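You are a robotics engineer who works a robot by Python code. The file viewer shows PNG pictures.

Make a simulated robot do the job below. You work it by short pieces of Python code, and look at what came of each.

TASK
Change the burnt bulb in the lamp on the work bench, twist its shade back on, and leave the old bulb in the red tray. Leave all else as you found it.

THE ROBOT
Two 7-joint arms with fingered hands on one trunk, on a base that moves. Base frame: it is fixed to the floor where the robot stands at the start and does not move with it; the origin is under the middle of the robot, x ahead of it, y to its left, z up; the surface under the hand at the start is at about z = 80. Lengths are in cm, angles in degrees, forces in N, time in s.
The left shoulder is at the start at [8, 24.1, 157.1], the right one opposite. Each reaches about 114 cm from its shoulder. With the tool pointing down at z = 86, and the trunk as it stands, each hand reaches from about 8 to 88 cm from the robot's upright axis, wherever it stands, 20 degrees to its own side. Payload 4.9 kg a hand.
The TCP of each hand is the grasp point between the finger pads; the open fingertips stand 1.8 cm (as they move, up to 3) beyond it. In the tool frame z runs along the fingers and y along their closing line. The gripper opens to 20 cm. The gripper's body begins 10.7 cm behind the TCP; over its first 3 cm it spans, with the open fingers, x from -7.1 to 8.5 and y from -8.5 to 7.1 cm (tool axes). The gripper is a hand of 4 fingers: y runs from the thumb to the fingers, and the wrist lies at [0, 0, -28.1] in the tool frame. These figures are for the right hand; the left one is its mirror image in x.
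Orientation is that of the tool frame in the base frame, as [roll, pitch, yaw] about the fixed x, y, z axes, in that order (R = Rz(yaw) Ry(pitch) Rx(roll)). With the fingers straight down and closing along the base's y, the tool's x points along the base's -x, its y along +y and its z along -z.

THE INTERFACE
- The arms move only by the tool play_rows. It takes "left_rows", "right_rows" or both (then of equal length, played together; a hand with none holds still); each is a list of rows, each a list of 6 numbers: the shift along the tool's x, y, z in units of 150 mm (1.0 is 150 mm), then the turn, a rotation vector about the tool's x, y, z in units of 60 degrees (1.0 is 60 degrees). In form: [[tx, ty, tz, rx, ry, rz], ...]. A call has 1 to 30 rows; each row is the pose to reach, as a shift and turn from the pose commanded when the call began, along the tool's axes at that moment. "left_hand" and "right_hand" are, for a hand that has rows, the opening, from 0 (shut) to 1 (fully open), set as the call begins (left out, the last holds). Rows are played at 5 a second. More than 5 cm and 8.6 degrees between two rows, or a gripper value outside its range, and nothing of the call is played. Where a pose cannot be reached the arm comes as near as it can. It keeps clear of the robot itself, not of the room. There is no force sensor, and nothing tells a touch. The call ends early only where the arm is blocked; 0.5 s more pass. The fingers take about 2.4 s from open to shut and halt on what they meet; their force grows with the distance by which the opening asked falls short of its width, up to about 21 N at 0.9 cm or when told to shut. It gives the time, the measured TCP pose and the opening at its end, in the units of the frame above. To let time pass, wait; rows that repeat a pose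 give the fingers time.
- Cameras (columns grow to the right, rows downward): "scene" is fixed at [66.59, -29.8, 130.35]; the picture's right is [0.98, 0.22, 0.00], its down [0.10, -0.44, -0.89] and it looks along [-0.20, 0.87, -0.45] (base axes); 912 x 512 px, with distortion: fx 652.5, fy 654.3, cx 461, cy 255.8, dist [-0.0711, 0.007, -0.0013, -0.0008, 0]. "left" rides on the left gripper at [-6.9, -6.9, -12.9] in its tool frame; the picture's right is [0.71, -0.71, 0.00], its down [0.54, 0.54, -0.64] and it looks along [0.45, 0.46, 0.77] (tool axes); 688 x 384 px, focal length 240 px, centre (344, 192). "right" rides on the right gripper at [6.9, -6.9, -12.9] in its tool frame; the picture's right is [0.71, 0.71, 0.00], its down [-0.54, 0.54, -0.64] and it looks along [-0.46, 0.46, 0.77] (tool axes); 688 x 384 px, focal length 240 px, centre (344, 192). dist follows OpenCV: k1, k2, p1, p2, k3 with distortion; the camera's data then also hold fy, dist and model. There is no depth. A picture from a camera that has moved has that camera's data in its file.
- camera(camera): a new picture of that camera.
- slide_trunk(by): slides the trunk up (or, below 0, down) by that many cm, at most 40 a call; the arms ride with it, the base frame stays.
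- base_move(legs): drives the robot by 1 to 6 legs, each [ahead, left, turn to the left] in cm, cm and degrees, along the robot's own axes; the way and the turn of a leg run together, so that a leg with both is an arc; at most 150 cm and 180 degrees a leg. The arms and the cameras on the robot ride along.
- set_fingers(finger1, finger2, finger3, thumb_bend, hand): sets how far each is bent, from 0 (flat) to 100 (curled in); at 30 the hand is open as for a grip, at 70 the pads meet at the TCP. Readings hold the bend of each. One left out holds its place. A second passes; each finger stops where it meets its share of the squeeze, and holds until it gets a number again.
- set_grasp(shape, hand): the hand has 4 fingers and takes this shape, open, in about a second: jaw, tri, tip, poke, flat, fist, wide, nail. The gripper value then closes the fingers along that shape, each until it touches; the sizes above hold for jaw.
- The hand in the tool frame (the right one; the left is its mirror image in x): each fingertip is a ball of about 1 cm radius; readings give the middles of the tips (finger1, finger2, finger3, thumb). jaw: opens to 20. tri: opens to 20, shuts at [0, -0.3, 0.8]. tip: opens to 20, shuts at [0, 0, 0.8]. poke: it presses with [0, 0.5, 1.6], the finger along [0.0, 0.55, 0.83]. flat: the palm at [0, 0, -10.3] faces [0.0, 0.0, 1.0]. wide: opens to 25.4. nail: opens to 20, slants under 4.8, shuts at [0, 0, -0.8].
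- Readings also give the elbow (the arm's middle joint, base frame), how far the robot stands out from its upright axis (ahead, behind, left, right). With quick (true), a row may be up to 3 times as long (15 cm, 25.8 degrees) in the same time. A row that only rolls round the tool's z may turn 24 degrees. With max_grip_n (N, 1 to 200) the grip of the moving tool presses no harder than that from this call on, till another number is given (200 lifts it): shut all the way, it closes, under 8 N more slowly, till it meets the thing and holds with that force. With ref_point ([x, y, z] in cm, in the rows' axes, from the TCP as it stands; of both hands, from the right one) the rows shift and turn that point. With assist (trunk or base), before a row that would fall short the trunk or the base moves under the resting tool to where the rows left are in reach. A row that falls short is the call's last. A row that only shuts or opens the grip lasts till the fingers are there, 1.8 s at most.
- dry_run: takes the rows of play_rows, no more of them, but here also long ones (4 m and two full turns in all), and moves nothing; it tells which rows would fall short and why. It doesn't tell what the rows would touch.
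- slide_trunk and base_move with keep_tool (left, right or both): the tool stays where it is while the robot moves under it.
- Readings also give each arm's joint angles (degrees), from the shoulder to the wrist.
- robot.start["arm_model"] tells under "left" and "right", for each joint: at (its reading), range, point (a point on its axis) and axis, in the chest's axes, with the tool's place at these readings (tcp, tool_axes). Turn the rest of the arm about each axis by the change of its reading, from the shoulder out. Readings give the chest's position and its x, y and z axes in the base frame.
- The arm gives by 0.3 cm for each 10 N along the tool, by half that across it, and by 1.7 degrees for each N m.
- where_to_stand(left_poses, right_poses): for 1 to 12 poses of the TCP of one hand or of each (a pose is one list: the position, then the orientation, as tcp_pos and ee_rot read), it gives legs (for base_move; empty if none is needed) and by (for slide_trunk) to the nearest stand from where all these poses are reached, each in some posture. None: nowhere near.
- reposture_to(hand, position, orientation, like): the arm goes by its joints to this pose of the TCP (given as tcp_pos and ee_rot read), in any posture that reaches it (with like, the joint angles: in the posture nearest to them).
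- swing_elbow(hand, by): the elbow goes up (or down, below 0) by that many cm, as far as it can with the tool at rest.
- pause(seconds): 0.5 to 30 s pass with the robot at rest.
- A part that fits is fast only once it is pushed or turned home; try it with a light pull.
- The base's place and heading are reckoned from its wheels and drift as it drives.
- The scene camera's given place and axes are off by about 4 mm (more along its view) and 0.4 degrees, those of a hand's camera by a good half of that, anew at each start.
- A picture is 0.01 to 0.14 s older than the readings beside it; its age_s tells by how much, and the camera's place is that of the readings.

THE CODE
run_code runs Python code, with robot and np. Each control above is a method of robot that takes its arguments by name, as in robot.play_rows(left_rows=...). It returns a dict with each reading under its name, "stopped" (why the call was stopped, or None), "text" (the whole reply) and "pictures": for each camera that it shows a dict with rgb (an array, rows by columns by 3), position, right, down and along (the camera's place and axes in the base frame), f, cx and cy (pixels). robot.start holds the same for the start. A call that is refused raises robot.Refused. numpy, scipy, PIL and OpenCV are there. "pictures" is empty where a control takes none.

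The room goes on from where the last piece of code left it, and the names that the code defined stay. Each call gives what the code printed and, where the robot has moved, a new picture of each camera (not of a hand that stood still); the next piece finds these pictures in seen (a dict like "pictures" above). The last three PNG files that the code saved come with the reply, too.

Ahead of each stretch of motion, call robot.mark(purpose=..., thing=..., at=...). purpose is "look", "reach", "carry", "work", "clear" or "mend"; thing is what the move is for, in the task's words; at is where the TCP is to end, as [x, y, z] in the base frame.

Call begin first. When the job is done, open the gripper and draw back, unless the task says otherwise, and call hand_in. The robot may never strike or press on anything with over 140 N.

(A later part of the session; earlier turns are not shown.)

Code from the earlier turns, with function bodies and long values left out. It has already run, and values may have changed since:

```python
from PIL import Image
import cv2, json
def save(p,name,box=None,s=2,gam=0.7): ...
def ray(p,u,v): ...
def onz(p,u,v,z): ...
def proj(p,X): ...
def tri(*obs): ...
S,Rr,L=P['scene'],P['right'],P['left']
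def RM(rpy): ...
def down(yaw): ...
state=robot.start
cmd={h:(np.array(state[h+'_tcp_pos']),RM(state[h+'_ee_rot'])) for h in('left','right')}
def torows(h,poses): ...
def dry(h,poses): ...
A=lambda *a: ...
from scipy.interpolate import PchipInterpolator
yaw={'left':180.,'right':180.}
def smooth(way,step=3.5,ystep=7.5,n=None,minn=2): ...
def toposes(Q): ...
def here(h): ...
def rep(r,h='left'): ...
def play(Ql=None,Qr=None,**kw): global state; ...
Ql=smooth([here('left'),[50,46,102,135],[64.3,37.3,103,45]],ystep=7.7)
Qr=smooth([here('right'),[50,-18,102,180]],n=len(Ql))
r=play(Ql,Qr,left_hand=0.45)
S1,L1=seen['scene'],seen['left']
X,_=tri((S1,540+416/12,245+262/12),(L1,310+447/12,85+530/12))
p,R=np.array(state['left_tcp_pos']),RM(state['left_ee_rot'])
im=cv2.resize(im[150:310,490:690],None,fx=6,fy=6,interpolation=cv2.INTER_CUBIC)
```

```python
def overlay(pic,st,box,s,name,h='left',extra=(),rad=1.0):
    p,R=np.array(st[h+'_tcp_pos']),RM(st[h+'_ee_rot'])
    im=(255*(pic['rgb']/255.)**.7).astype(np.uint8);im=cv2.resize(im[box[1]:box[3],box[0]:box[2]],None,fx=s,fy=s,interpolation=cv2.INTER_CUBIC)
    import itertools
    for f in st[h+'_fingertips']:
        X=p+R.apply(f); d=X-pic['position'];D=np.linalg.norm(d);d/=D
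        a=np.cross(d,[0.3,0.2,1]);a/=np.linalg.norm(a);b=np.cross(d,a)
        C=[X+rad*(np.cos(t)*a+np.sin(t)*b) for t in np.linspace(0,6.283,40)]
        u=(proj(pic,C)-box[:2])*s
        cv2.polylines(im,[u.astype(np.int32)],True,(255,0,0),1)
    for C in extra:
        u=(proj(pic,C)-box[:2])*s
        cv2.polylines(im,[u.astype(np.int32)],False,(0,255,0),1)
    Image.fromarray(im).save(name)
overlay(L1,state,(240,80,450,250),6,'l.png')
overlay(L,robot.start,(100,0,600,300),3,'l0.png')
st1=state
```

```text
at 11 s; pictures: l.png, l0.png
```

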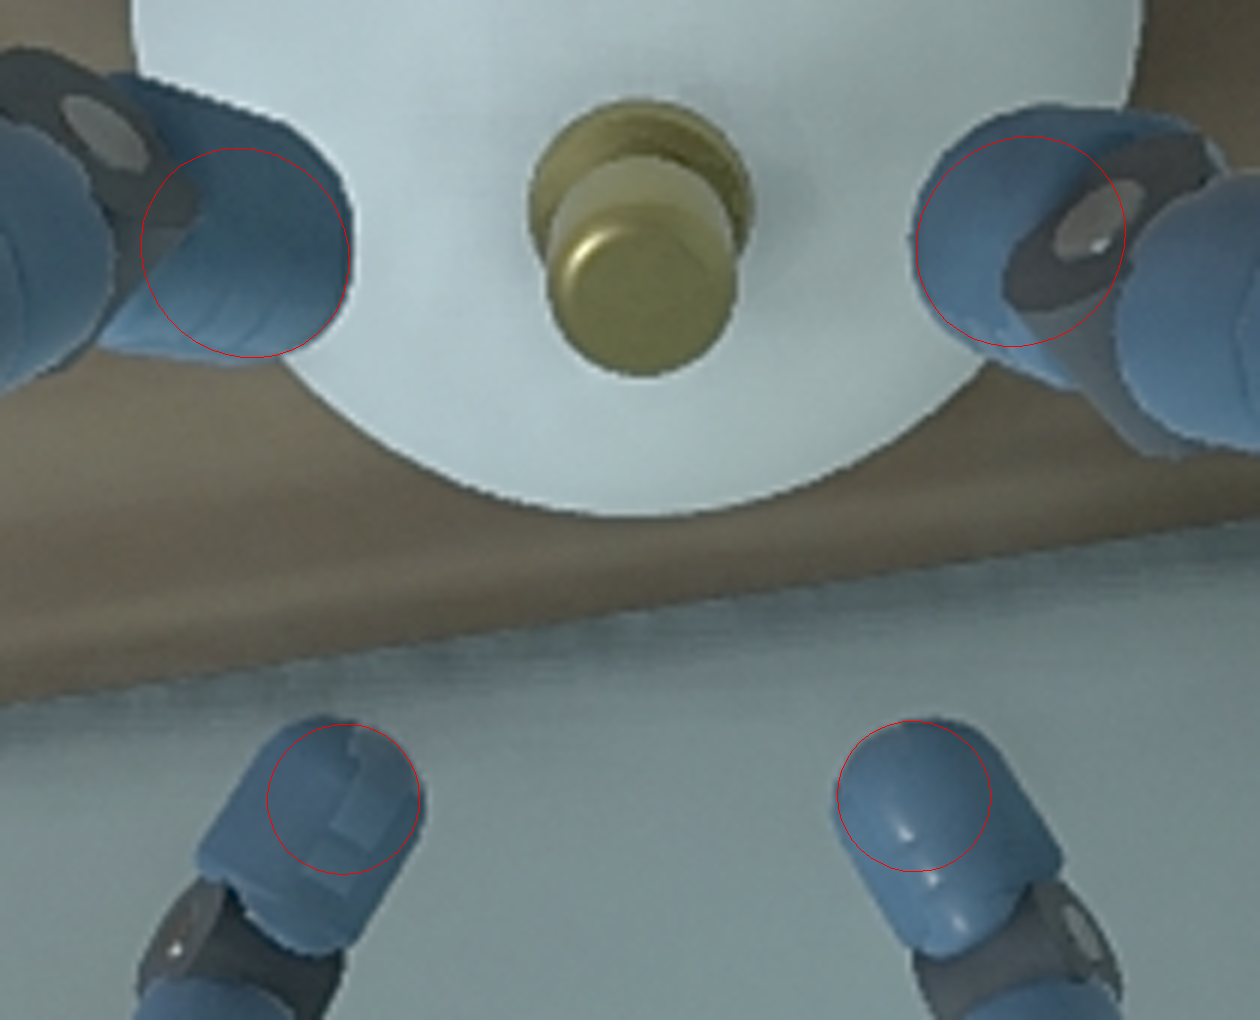

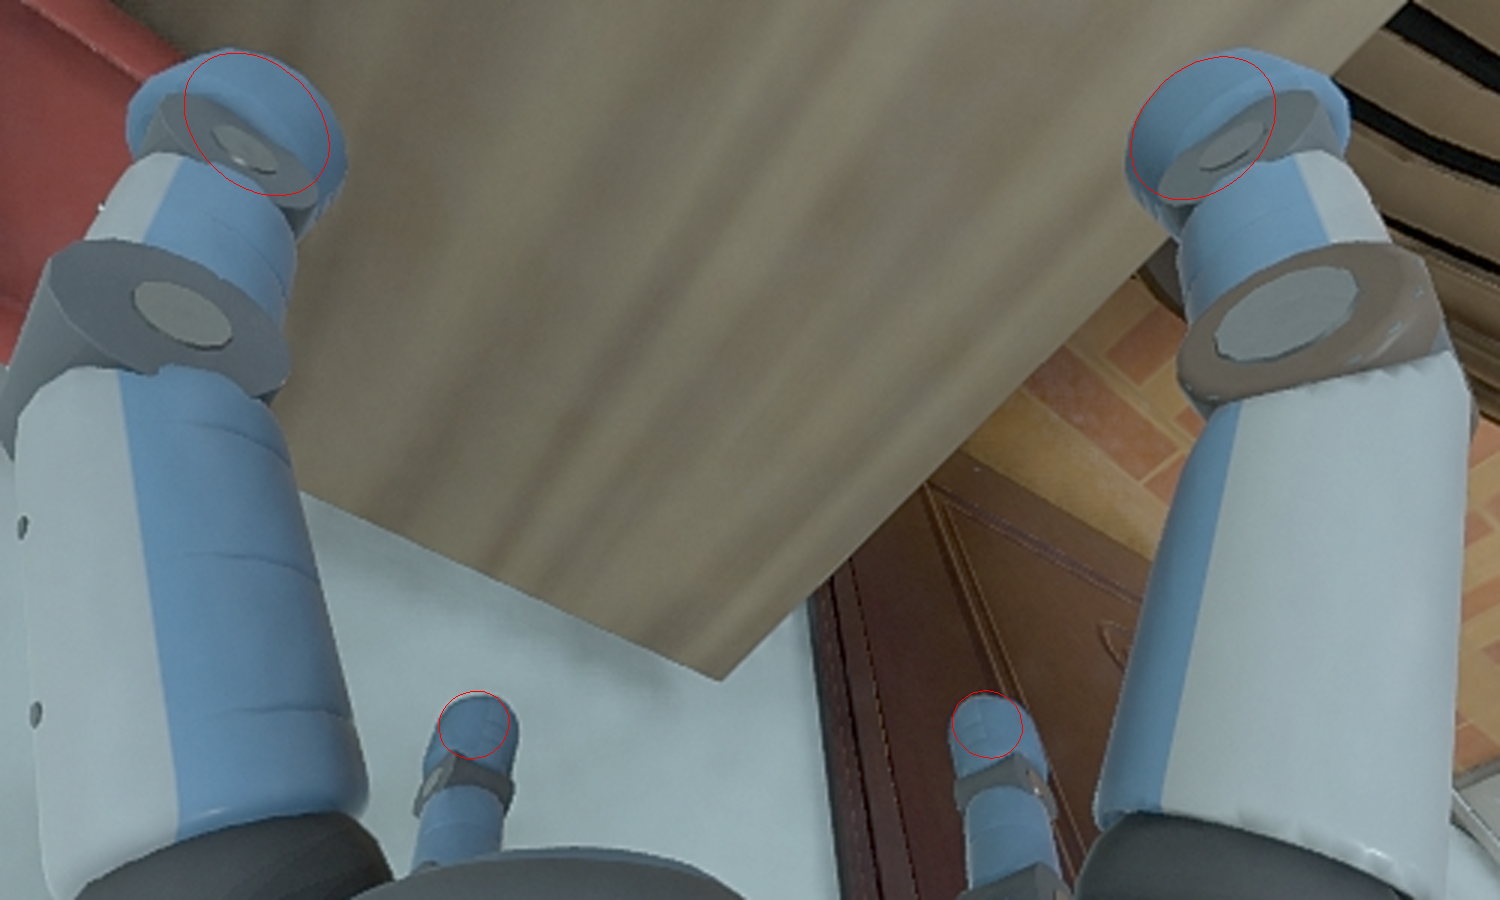

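```python
def SC(p,du=5.3,dv=3.8):
    q=dict(p);q['cx']=p['cx']+du;q['cy']=p['cy']+dv;return q
S1c=SC(S1)
print('knob top',tri((S1c,540+416/12,245+262/12),(L1,310+447/12,85+530/12)))
print('collar',tri((S1c,540+392/12,245+552/12),(L1,310+443/12,85+350/12)))
print('bulb',tri((S1c,508.5,473),(L1,133,63)))
for a,b in [((460+405/5,225+250/5),(512,33)),((460+408/5,225+58/5),(645,22)),((460+705/5,225+68/5),(601,106))]:
    print('tray',tri((S1c,*a),(L1,*b)))
print('bench far corner',tri((S1c,648,250),(L1,581,146)))
def circ(c,r,n=60,a0=0,a1=360):
    t=np.radians(np.linspace(a0,a1,n));return np.c_[c[0]+r*np.cos(t),c[1]+r*np.sin(t),np.full(n,c[2])]
K=tri((S1c,540+416/12,245+262/12),(L1,310+447/12,85+530/12))[0]
ex=[circ([K[0],K[1],z],r) for z,r in[(K[2],1.5),(K[2]-2,1.5),(80,11.2),(81,10.8)]]
overlay(S1c,st1,(460,150,690,450),4,'s.png',extra=ex)
overlay(L1,st1,(240,0,450,250),4,'l.png',extra=ex)
```

```text
knob top (array([64.03, 37.56, 96.08]), [0.01, 0.01])
collar (array([64.  , 37.59, 92.87]), [0.05, 0.05])
bulb (array([60.7 , 13.93, 86.5 ]), [0.08, 0.08])
tray (array([58.27, 55.86, 84.77]), [0.25, 0.25])
tray (array([56.96, 69.65, 84.77]), [0.02, 0.02])
tray (array([66.53, 72.19, 84.1 ]), [0.23, 0.23])
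bench far corner (array([74.92, 78.02, 80.06]), [0.26, 0.26])
at 11 s; pictures: s.png, l.png
```

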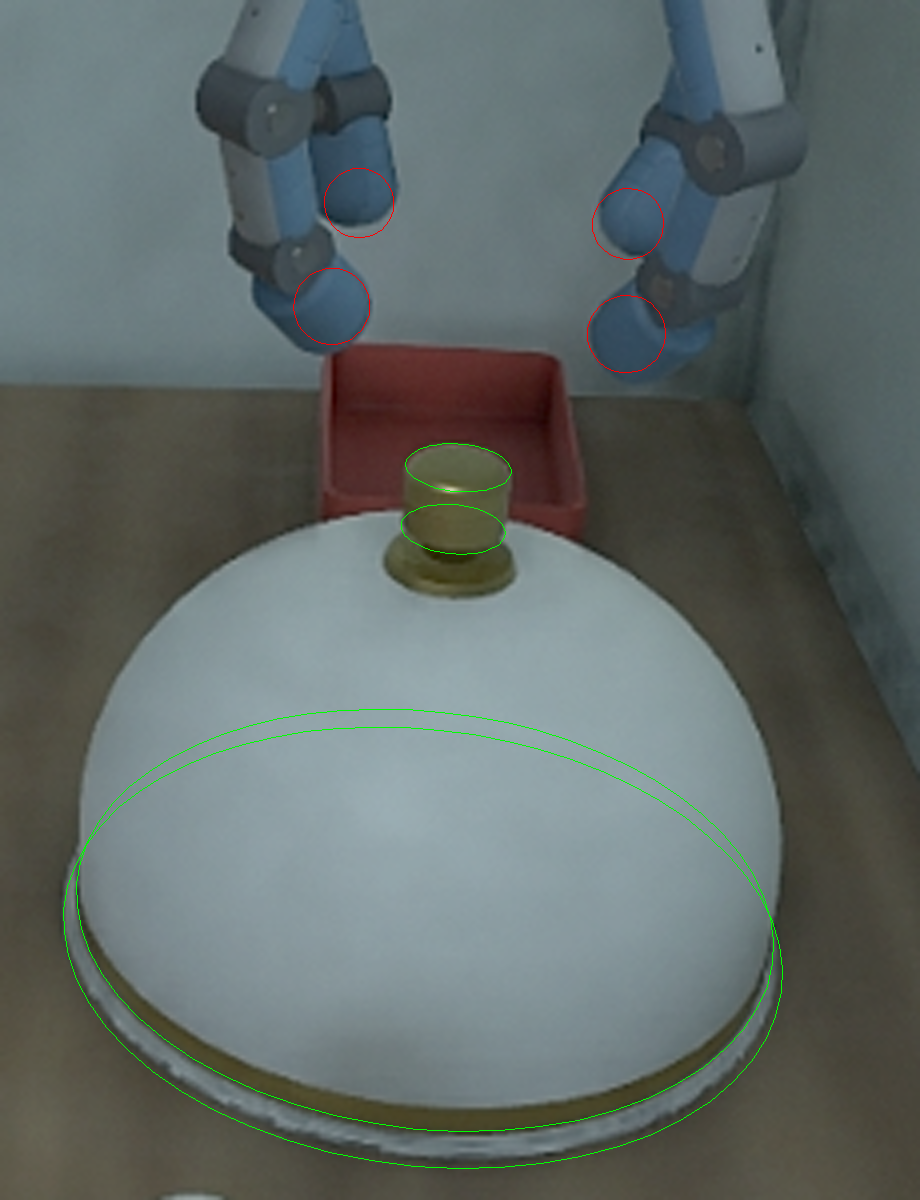

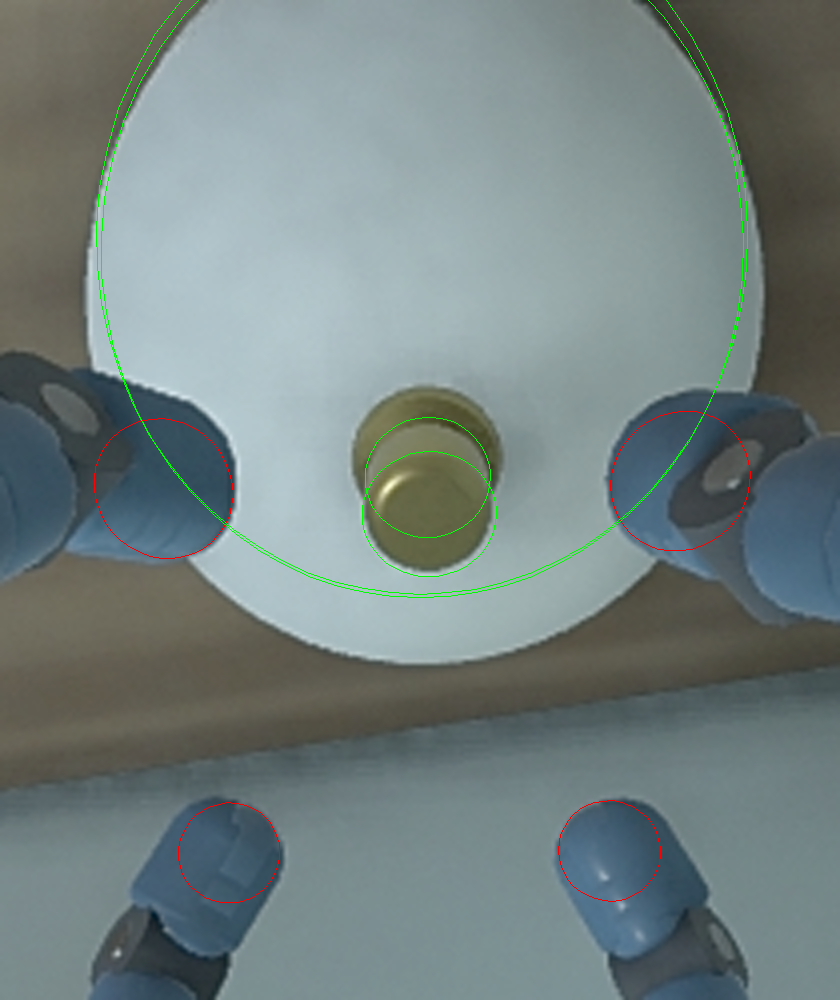

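```python
robot.mark(purpose='reach',thing='lamp shade',at=[64.0,37.6,95.5])
r=play(smooth([here('left'),[63.97,37.58,95.4,45]],step=2.2),left_hand=0.28)
r=play(np.array([here('left')]),left_hand=0.0)
print(r['left_fingertips'])
```

```text
t 12.1 stopped None left [63.88, 37.58, 95.72] [-179.8, -0.2, 45.2] w 5.46 q [-37.8, 35.4, 77.5, 91.7, -34.8, -98.2, -87.8] bend [62.0, 62.0, 62.0, 59.0]
t 14.0 stopped None left [63.9, 37.57, 95.69] [-179.9, -0.2, 45.2] w 2.43 q [-37.8, 35.3, 77.6, 91.8, -34.7, -98.1, -87.9] bend [65.0, 65.0, 65.0, 65.0]
[[-2.06, 0.04, 0.76], [0.03, 2.31, 0.76], [2.1, -0.08, 0.77], [0.01, -2.06, 0.74]]
at 14 s; pictures: scene, left
```

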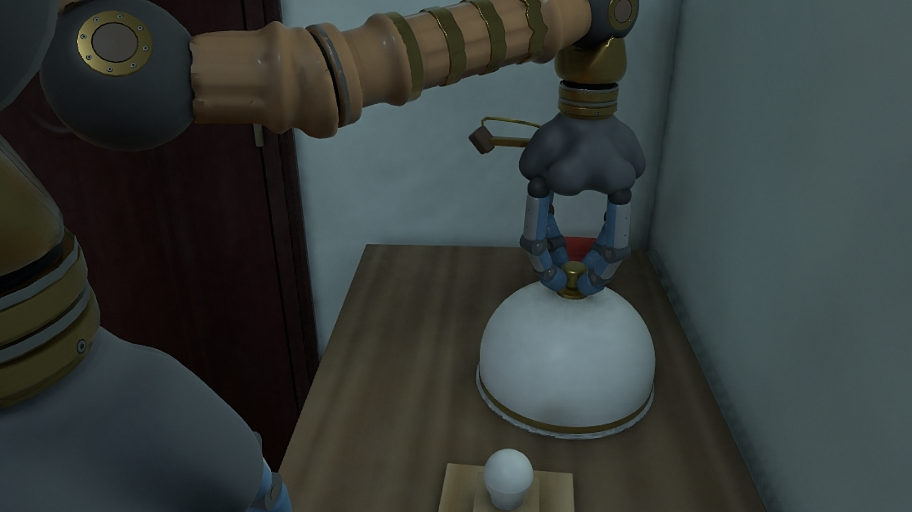

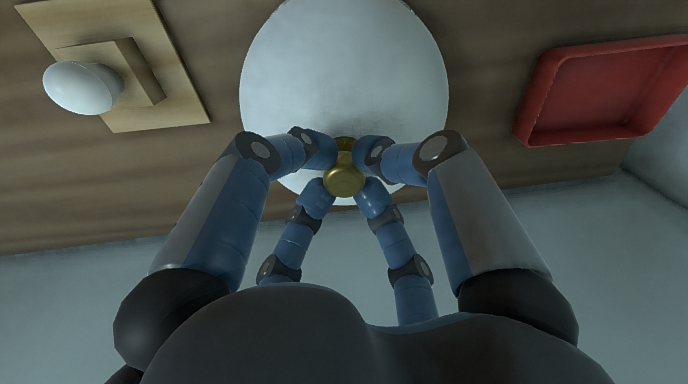

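```python
S2,L2,st2=seen['scene'],seen['left'],state
def grab(c,n=1):
    ps=[robot.camera(camera=c)['pictures'][c] for i in range(n)]
    p=dict(ps[-1]);p['rgb']=np.mean([q['rgb'].astype(float) for q in ps],0);return p
a=grab('scene');b=grab('scene');print(np.abs(a['rgb']-b['rgb']).mean())
def hp(p,box,s,name,g=25,s1=1.0,s2=10):
    im=p['rgb'].astype(np.float32).mean(2)
    d=cv2.GaussianBlur(im,(0,0),s1)-cv2.GaussianBlur(im,(0,0),s2)
    o=np.clip(128+g*d,0,255).astype(np.uint8)[box[1]:box[3],box[0]:box[2]]
    o=cv2.resize(o,None,fx=s,fy=s,interpolation=cv2.INTER_CUBIC)
    if name: Image.fromarray(o).save(name)
    return o
S2a=grab('scene',6);L2a=grab('left',6)
hp(S2a,(460,250,680,450),5,'s.png',s2=6);hp(L2a,(230,0,460,210),5,'l.png',s2=6)
save(L2a,'l2.png',(280,110,410,240),8)
print(state['t'],robot.camera(camera='scene').get('t'))
```

```text
0.8001773231907895
14.0 None
at 14 s; pictures: s.png, l.png, l2.png
```

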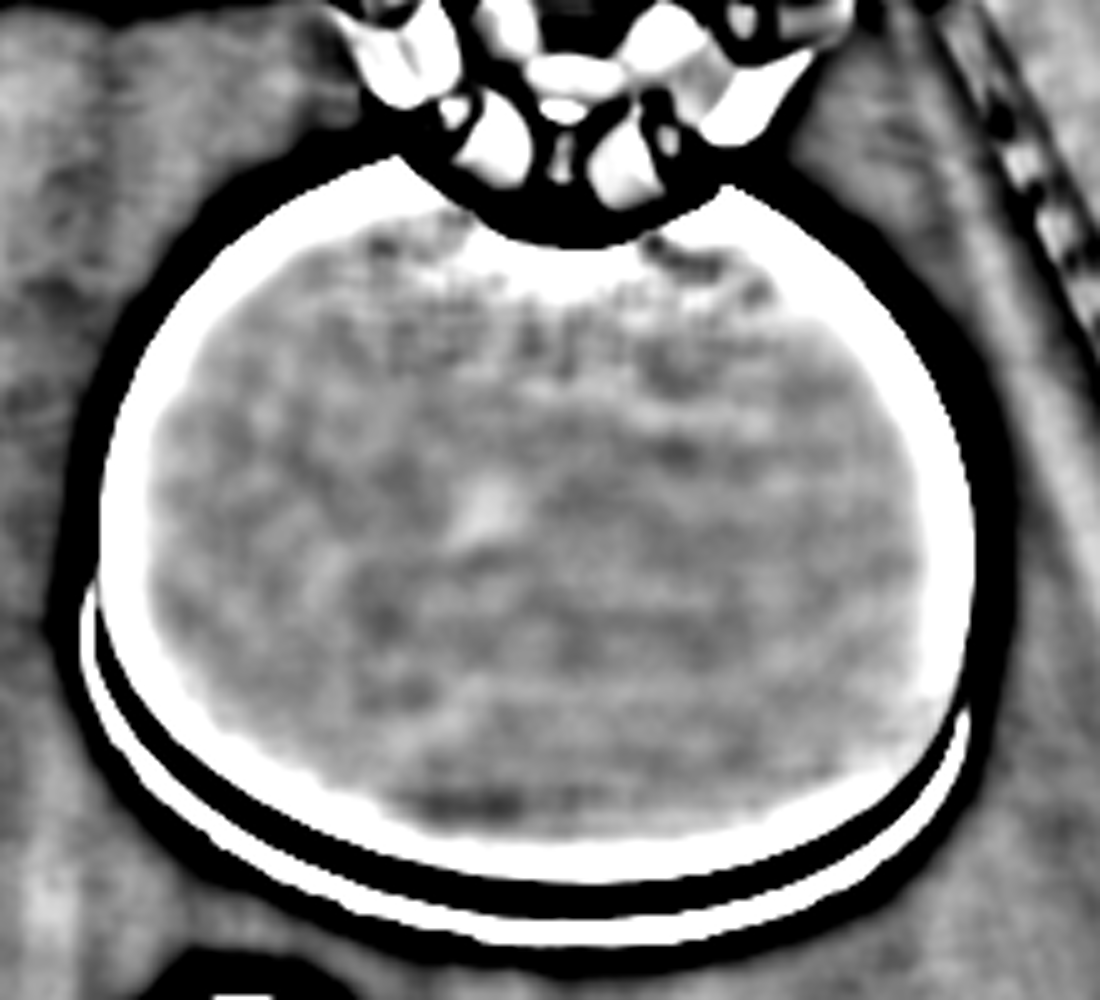

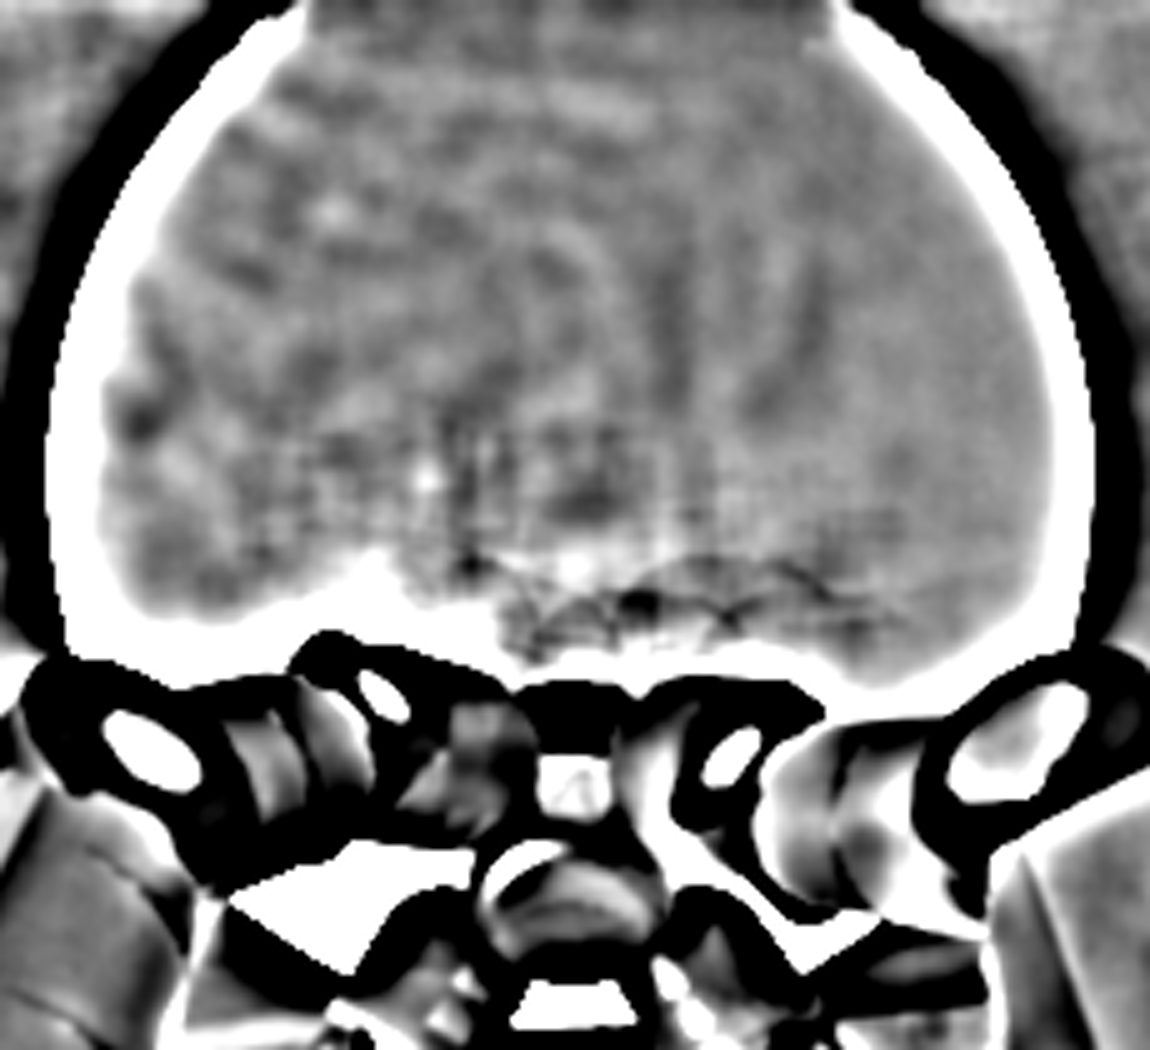

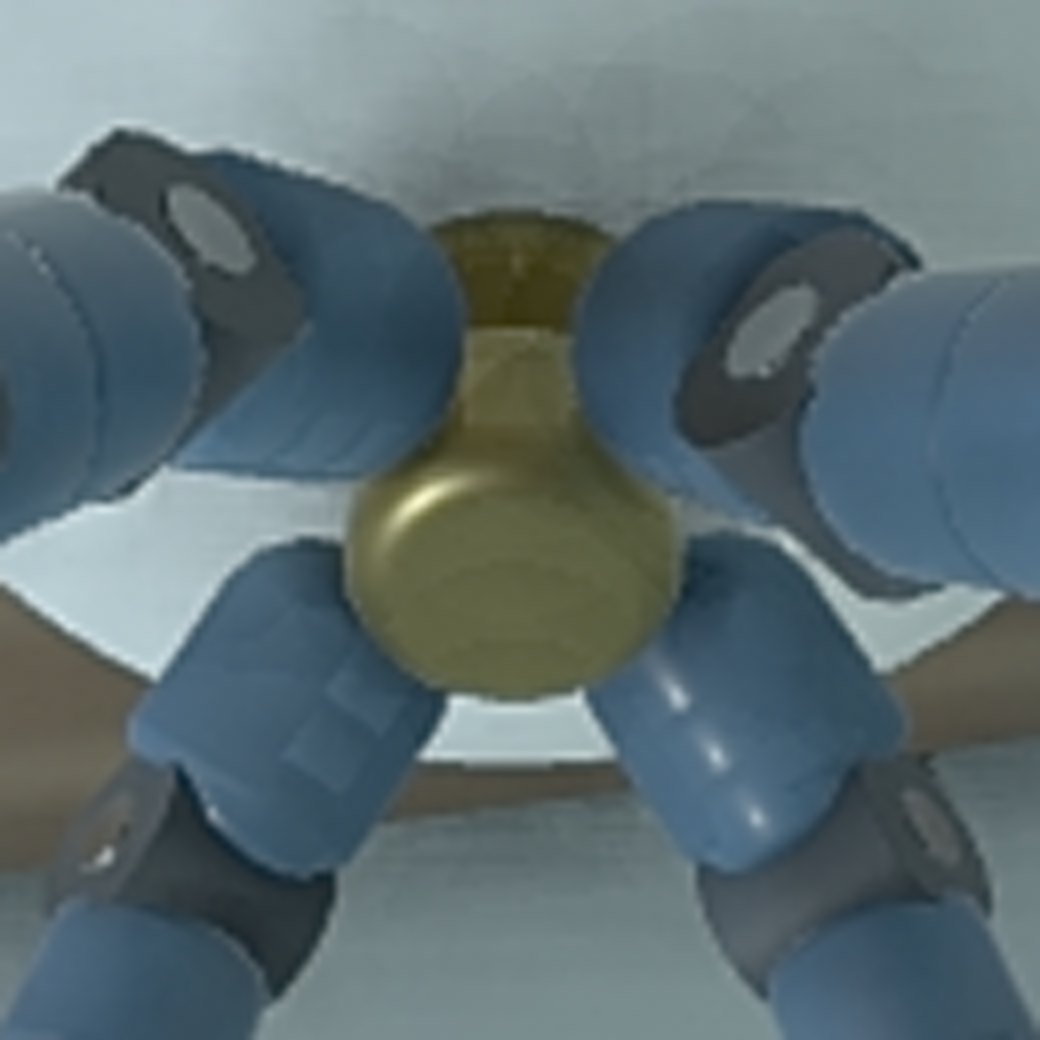

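```python
LC=np.array([63.95,37.58])
def unwrap(p,c=None,dz=0,az0=-170,az1=-10):
    c=LC if c is None else c
    az=np.radians(np.arange(az0,az1,0.5));el=np.radians(np.arange(8,58,0.5))
    Az,El=np.meshgrid(az,el)
    X=np.stack([c[0]+10.5*np.cos(El)*np.cos(Az),c[1]+10.5*np.cos(El)*np.sin(Az),82.3+dz+10.5*np.sin(El)],-1)
    uv=proj(p,X.reshape(-1,3)).reshape(*Az.shape,2).astype(np.float32)-0.5
    g=cv2.remap(p['rgb'].astype(np.float32).mean(2),uv[...,0],uv[...,1],cv2.INTER_LINEAR)
    return cv2.GaussianBlur(g,(0,0),1.5)-cv2.GaussianBlur(g,(0,0),7)
def shift(a,b,rng=100):
    out=[]
    a=a[12:-12,20:-20];b=b[12:-12,20:-20];n=a.shape[1]
    for s in range(-2*rng,2*rng+1):
        x,y=(a[:,:n-s],b[:,s:]) if s>=0 else (a[:,-s:],b[:,:n+s])
        if x.shape[1]<50: continue
        x=x-x.mean(1,keepdims=True);y=y-y.mean(1,keepdims=True)
        out.append((float((x*y).sum()/np.sqrt((x*x).sum()*(y*y).sum())),s/2))
    pk=[out[i] for i in range(1,len(out)-1) if out[i][0]>out[i-1][0] and out[i][0]>=out[i+1][0]]
    return [(round(c,2),s) for c,s in sorted(pk,reverse=True)[:3]]
U0=unwrap(SC(S2a))
robot.mark(purpose='work',thing='lamp shade',at=[64.0,37.6,95.6])
h=here('left')
r=play(smooth([h,h[:3]+[75]],ystep=5))
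S3=grab('scene',5);L3=grab('left',4)
U1=unwrap(SC(S3));print(shift(U0,U1),r['left_fingertips'])
Image.fromarray(cv2.resize(np.clip(128+40*np.vstack([U0,U1]),0,255).astype(np.uint8),None,fx=3,fy=3)).save('u.png')
hp(L3,(230,0,460,210),5,'l.png',s2=6)
```

```text
t 15.9 stopped None left [63.87, 37.53, 95.73] [179.9, -0.1, 74.8] w 2.39 q [-38.8, 40.9, 84.2, 91.6, -40.6, -94.8, -63.0] bend [66.0, 65.0, 66.0, 65.0]
[(0.72, 0.0), (0.17, 76.5), (0.13, -77.0)] [[-2.05, -0.11, 0.82], [-0.08, 2.2, 0.79], [2.09, 0.04, 0.8], [0.06, -2.03, 0.72]]
at 16 s; pictures: scene, left, u.png, l.png
```

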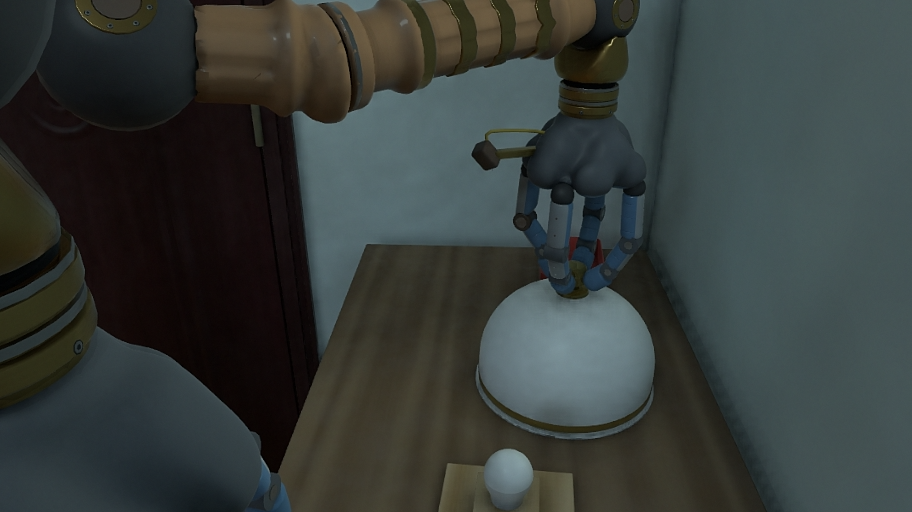

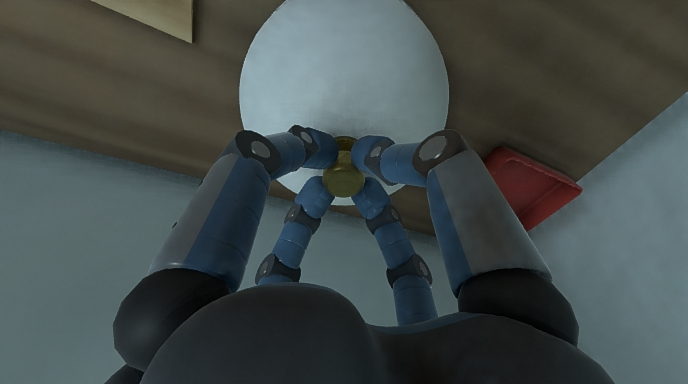

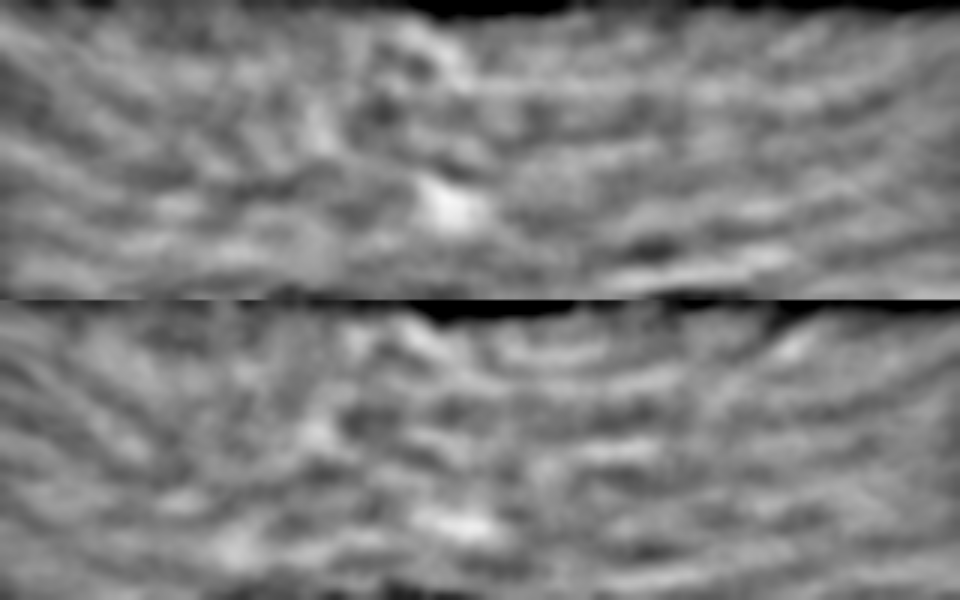

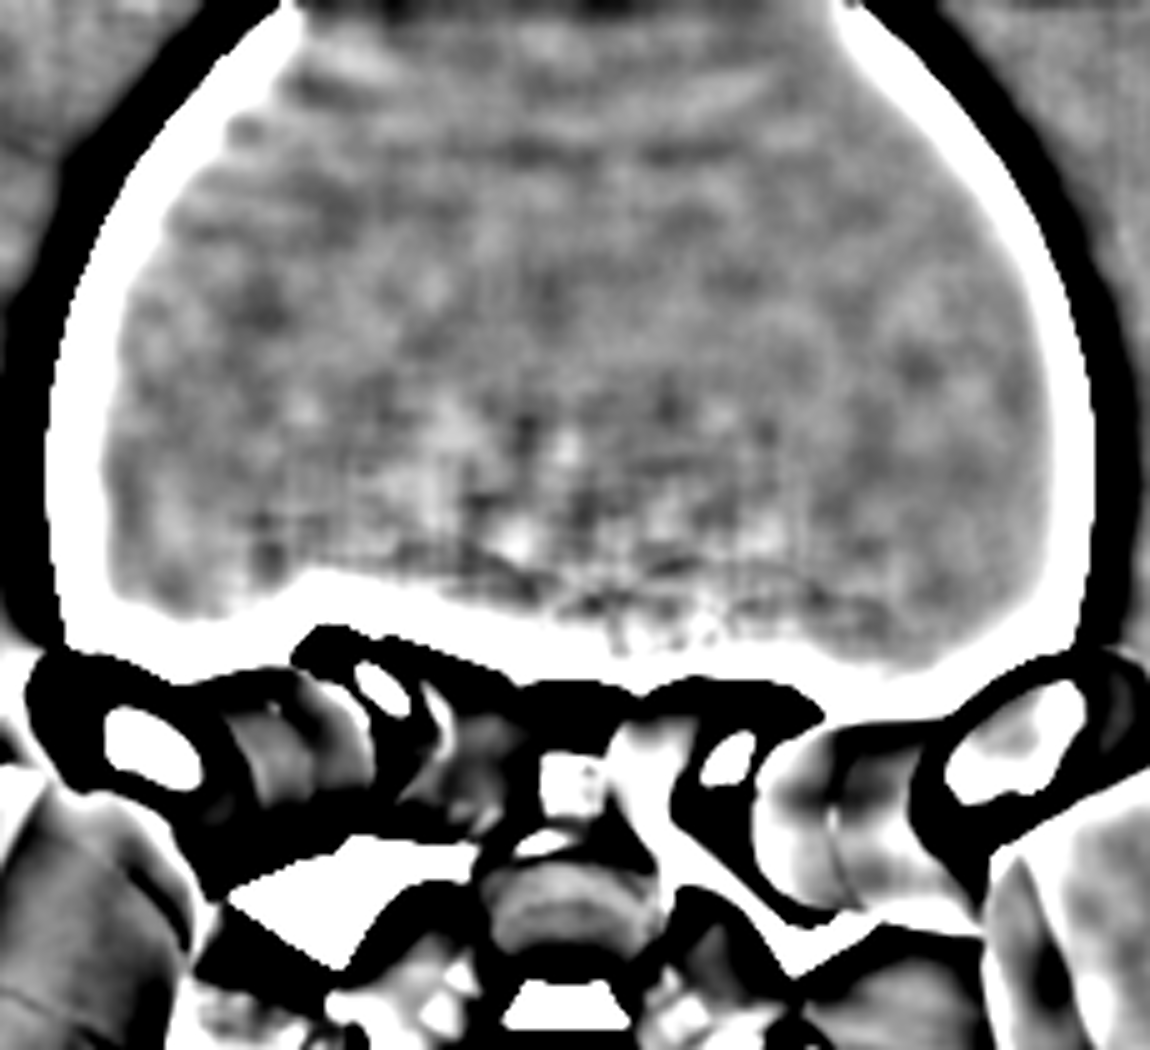

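```python
b=(465,340,665,450)
def crop(p,b,s,gam=0.6):
    im=(255*(np.clip(p['rgb'],0,255)/255.)**gam).astype(np.uint8)[b[1]:b[3],b[0]:b[2]]
    return cv2.resize(im,None,fx=s,fy=s,interpolation=cv2.INTER_CUBIC)
d=np.clip(128+8*(S3['rgb']-S2a['rgb']),0,255).astype(np.uint8)
Image.fromarray(np.vstack([crop(S2a,b,6),crop(S3,b,6)])).save('s.png')
Image.fromarray(cv2.resize(d[240:450,460:680],None,fx=5,fy=5,interpolation=cv2.INTER_CUBIC)).save('d.png')
Image.fromarray(np.hstack([crop(L2a,(310,125,380,205),10),crop(L3,(310,125,380,205),10)])).save('l.png')
```

```text
at 16 s; pictures: s.png, d.png, l.png
```

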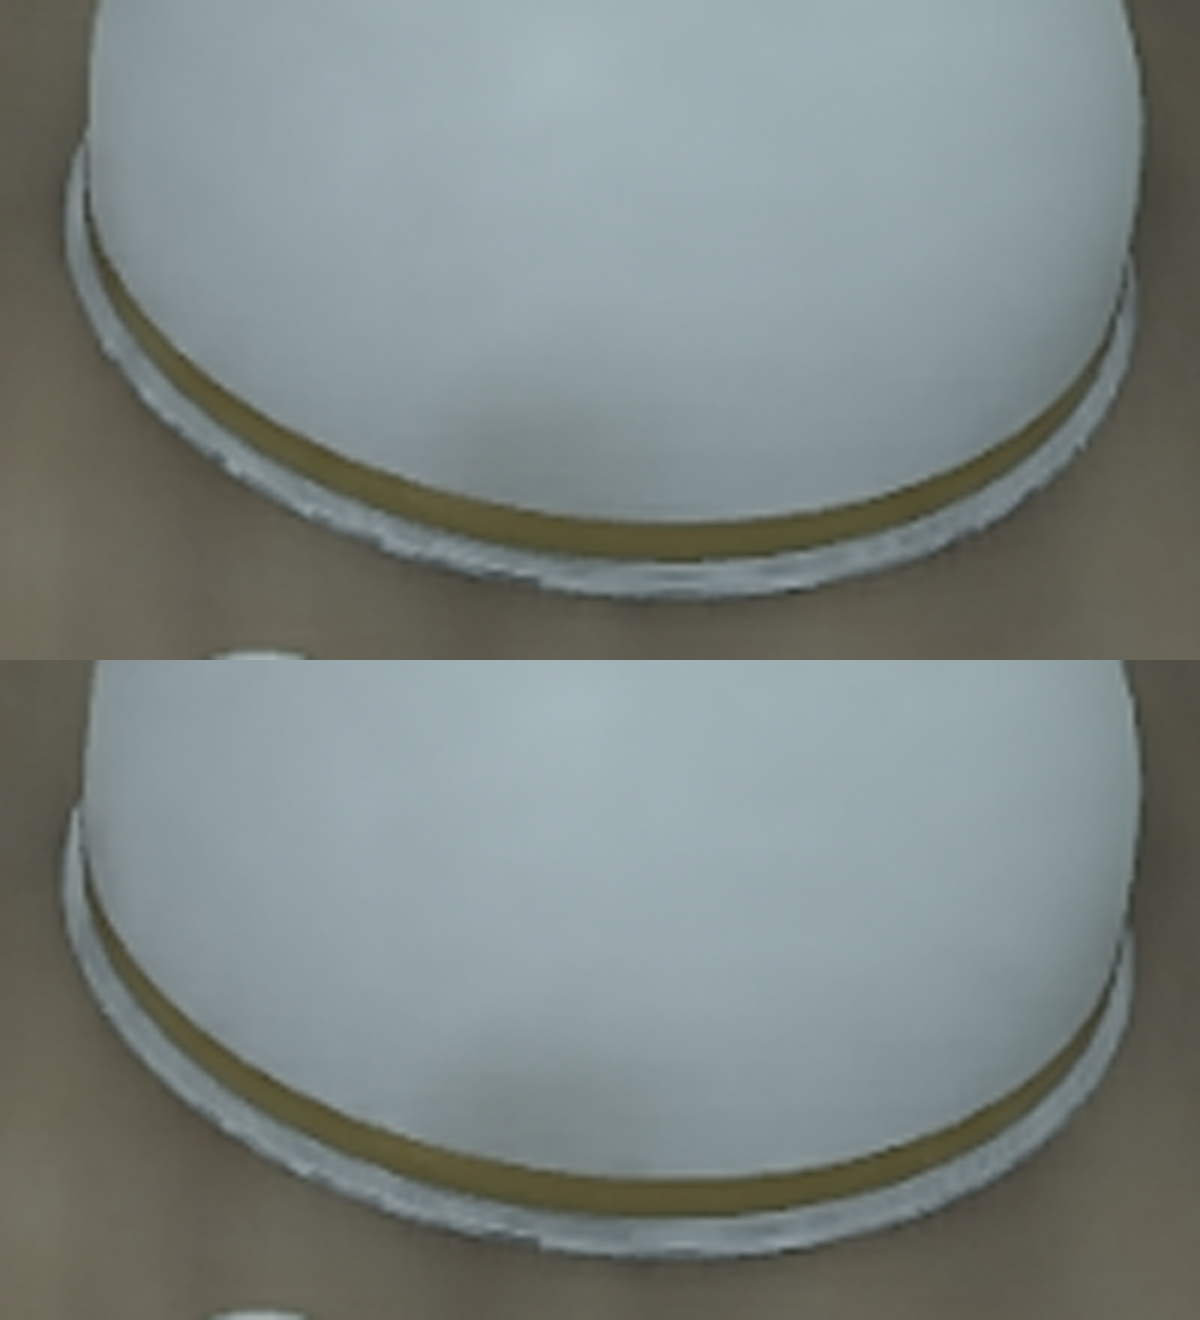

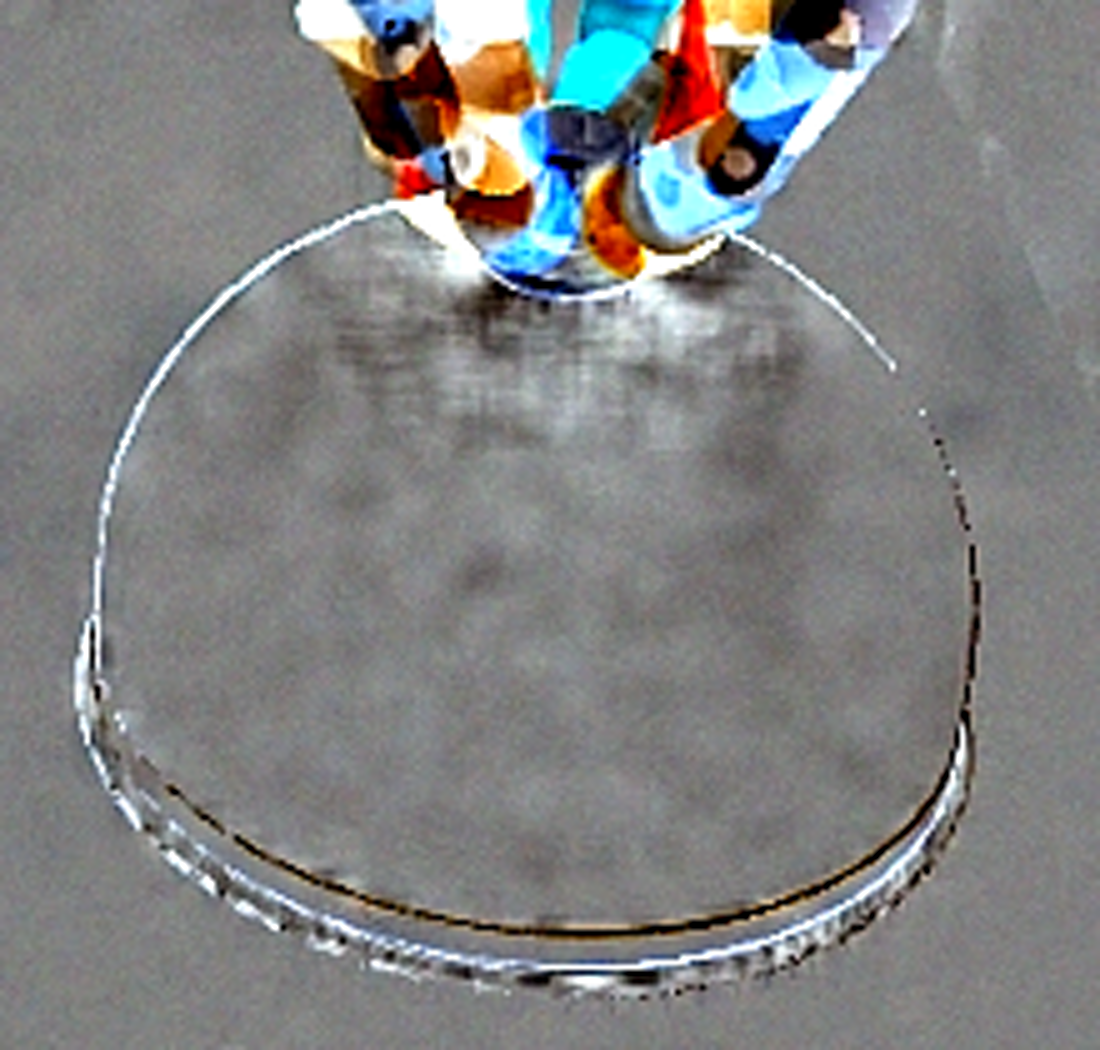

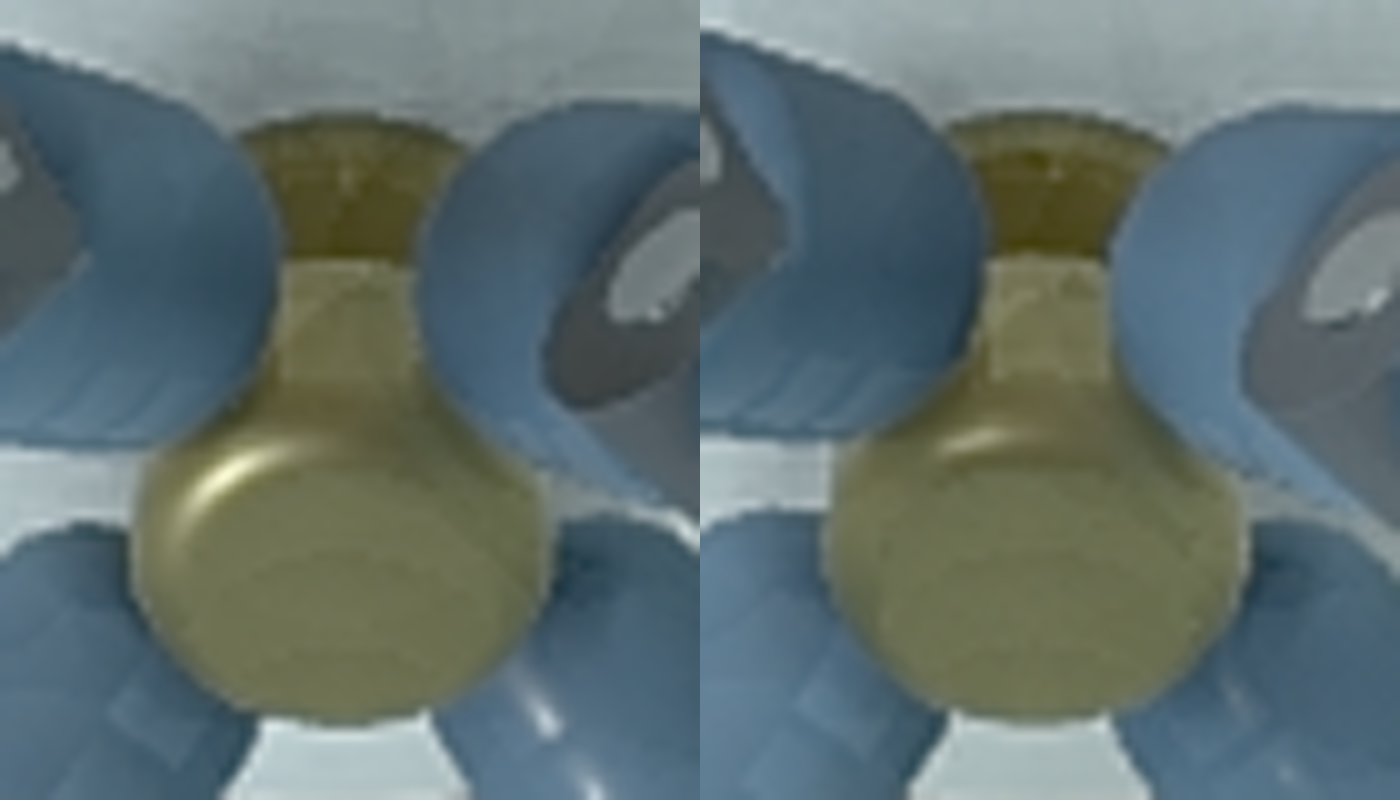

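```python
from scipy.ndimage import map_coordinates
def prof(p,az,z=80.3,rs=np.arange(9.5,12.6,0.03),c=(63.95,37.58)):
    X=np.c_[c[0]+rs*np.cos(np.radians(az)),c[1]+rs*np.sin(np.radians(az)),np.full(len(rs),z)]
    uv=proj(SC(p),X)-0.5
    return np.stack([map_coordinates(p['rgb'][...,k].astype(float),[uv[:,1],uv[:,0]],order=3) for k in range(3)],-1)
def strip(p):
    return np.stack([prof(p,a) for a in np.arange(-195,15,0.25)],1)
ims=[strip(p) for p in (S1,S2a,S3)]
o=np.vstack(ims);o=np.clip((o-30)*2.5,0,255).astype(np.uint8)
Image.fromarray(cv2.resize(o,None,fx=1.8,fy=2.5)).save('u.png')
rs=np.arange(9.5,12.6,0.03)
for a in range(0,840,60):
    out=[]
    for im in ims:
        g=im[:,a:a+60,2].mean(1);d=np.gradient(g);d[rs<10.5]=0;i=np.argmin(d);w=-d[i-5:i+6].clip(max=0);out.append((w@rs[i-5:i+6])/w.sum())
    print(-195+a/4+7.5,np.array(out))
```

```text
-187.5 [11.22 11.23 11.29]
-172.5 [11.13 11.13 11.18]
-157.5 [11.08 11.08 11.13]
-142.5 [11.04 11.04 11.08]
-127.5 [11.04 11.04 11.07]
-112.5 [11.04 11.02 11.07]
-97.5 [10.92 10.93 10.96]
-82.5 [11.09 11.09 11.09]
-67.5 [11.14 11.14 11.12]
-52.5 [11.11 11.1  11.08]
-37.5 [11.07 11.08 11.04]
-22.5 [11.05 11.05 11.02]
-7.5 [11.05 11.05 11.01]
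7.5 [11.13 11.13 11.08]
at 16 s; pictures: u.png
```

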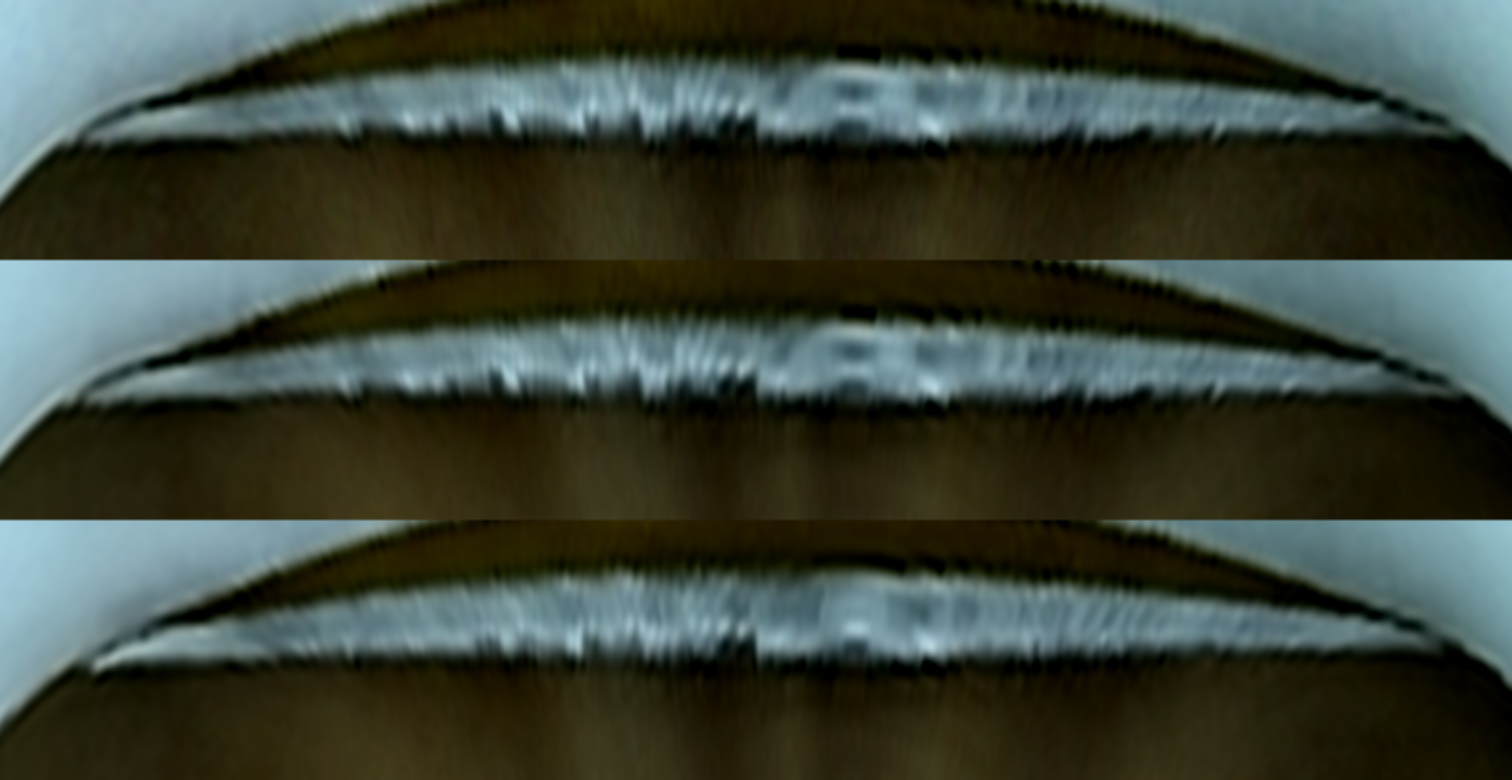

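```python
robot.mark(purpose='work',thing='lamp shade',at=[64.0,37.6,96.4])
h=here('left')
r=play(smooth([h,[h[0],h[1],h[2]+0.8,h[3]]],n=2))
S4=grab('scene',4);L4=grab('left',2);print(r['left_fingertips'])
Image.fromarray(np.vstack([crop(S3,b,6),crop(S4,b,6)])).save('s.png')
```

```text
t 16.8 stopped None left [63.88, 37.61, 96.19] [-180.0, -0.1, 74.9] w 2.4 q [-39.0, 41.0, 84.0, 92.3, -40.8, -95.4, -63.1] bend [67.0, 65.0, 64.0, 65.0]
[[-1.91, 0.2, 0.76], [0.36, 2.33, 0.79], [2.29, -0.23, 0.82], [0.06, -2.03, 0.72]]
at 17 s; pictures: scene, left, s.png
```

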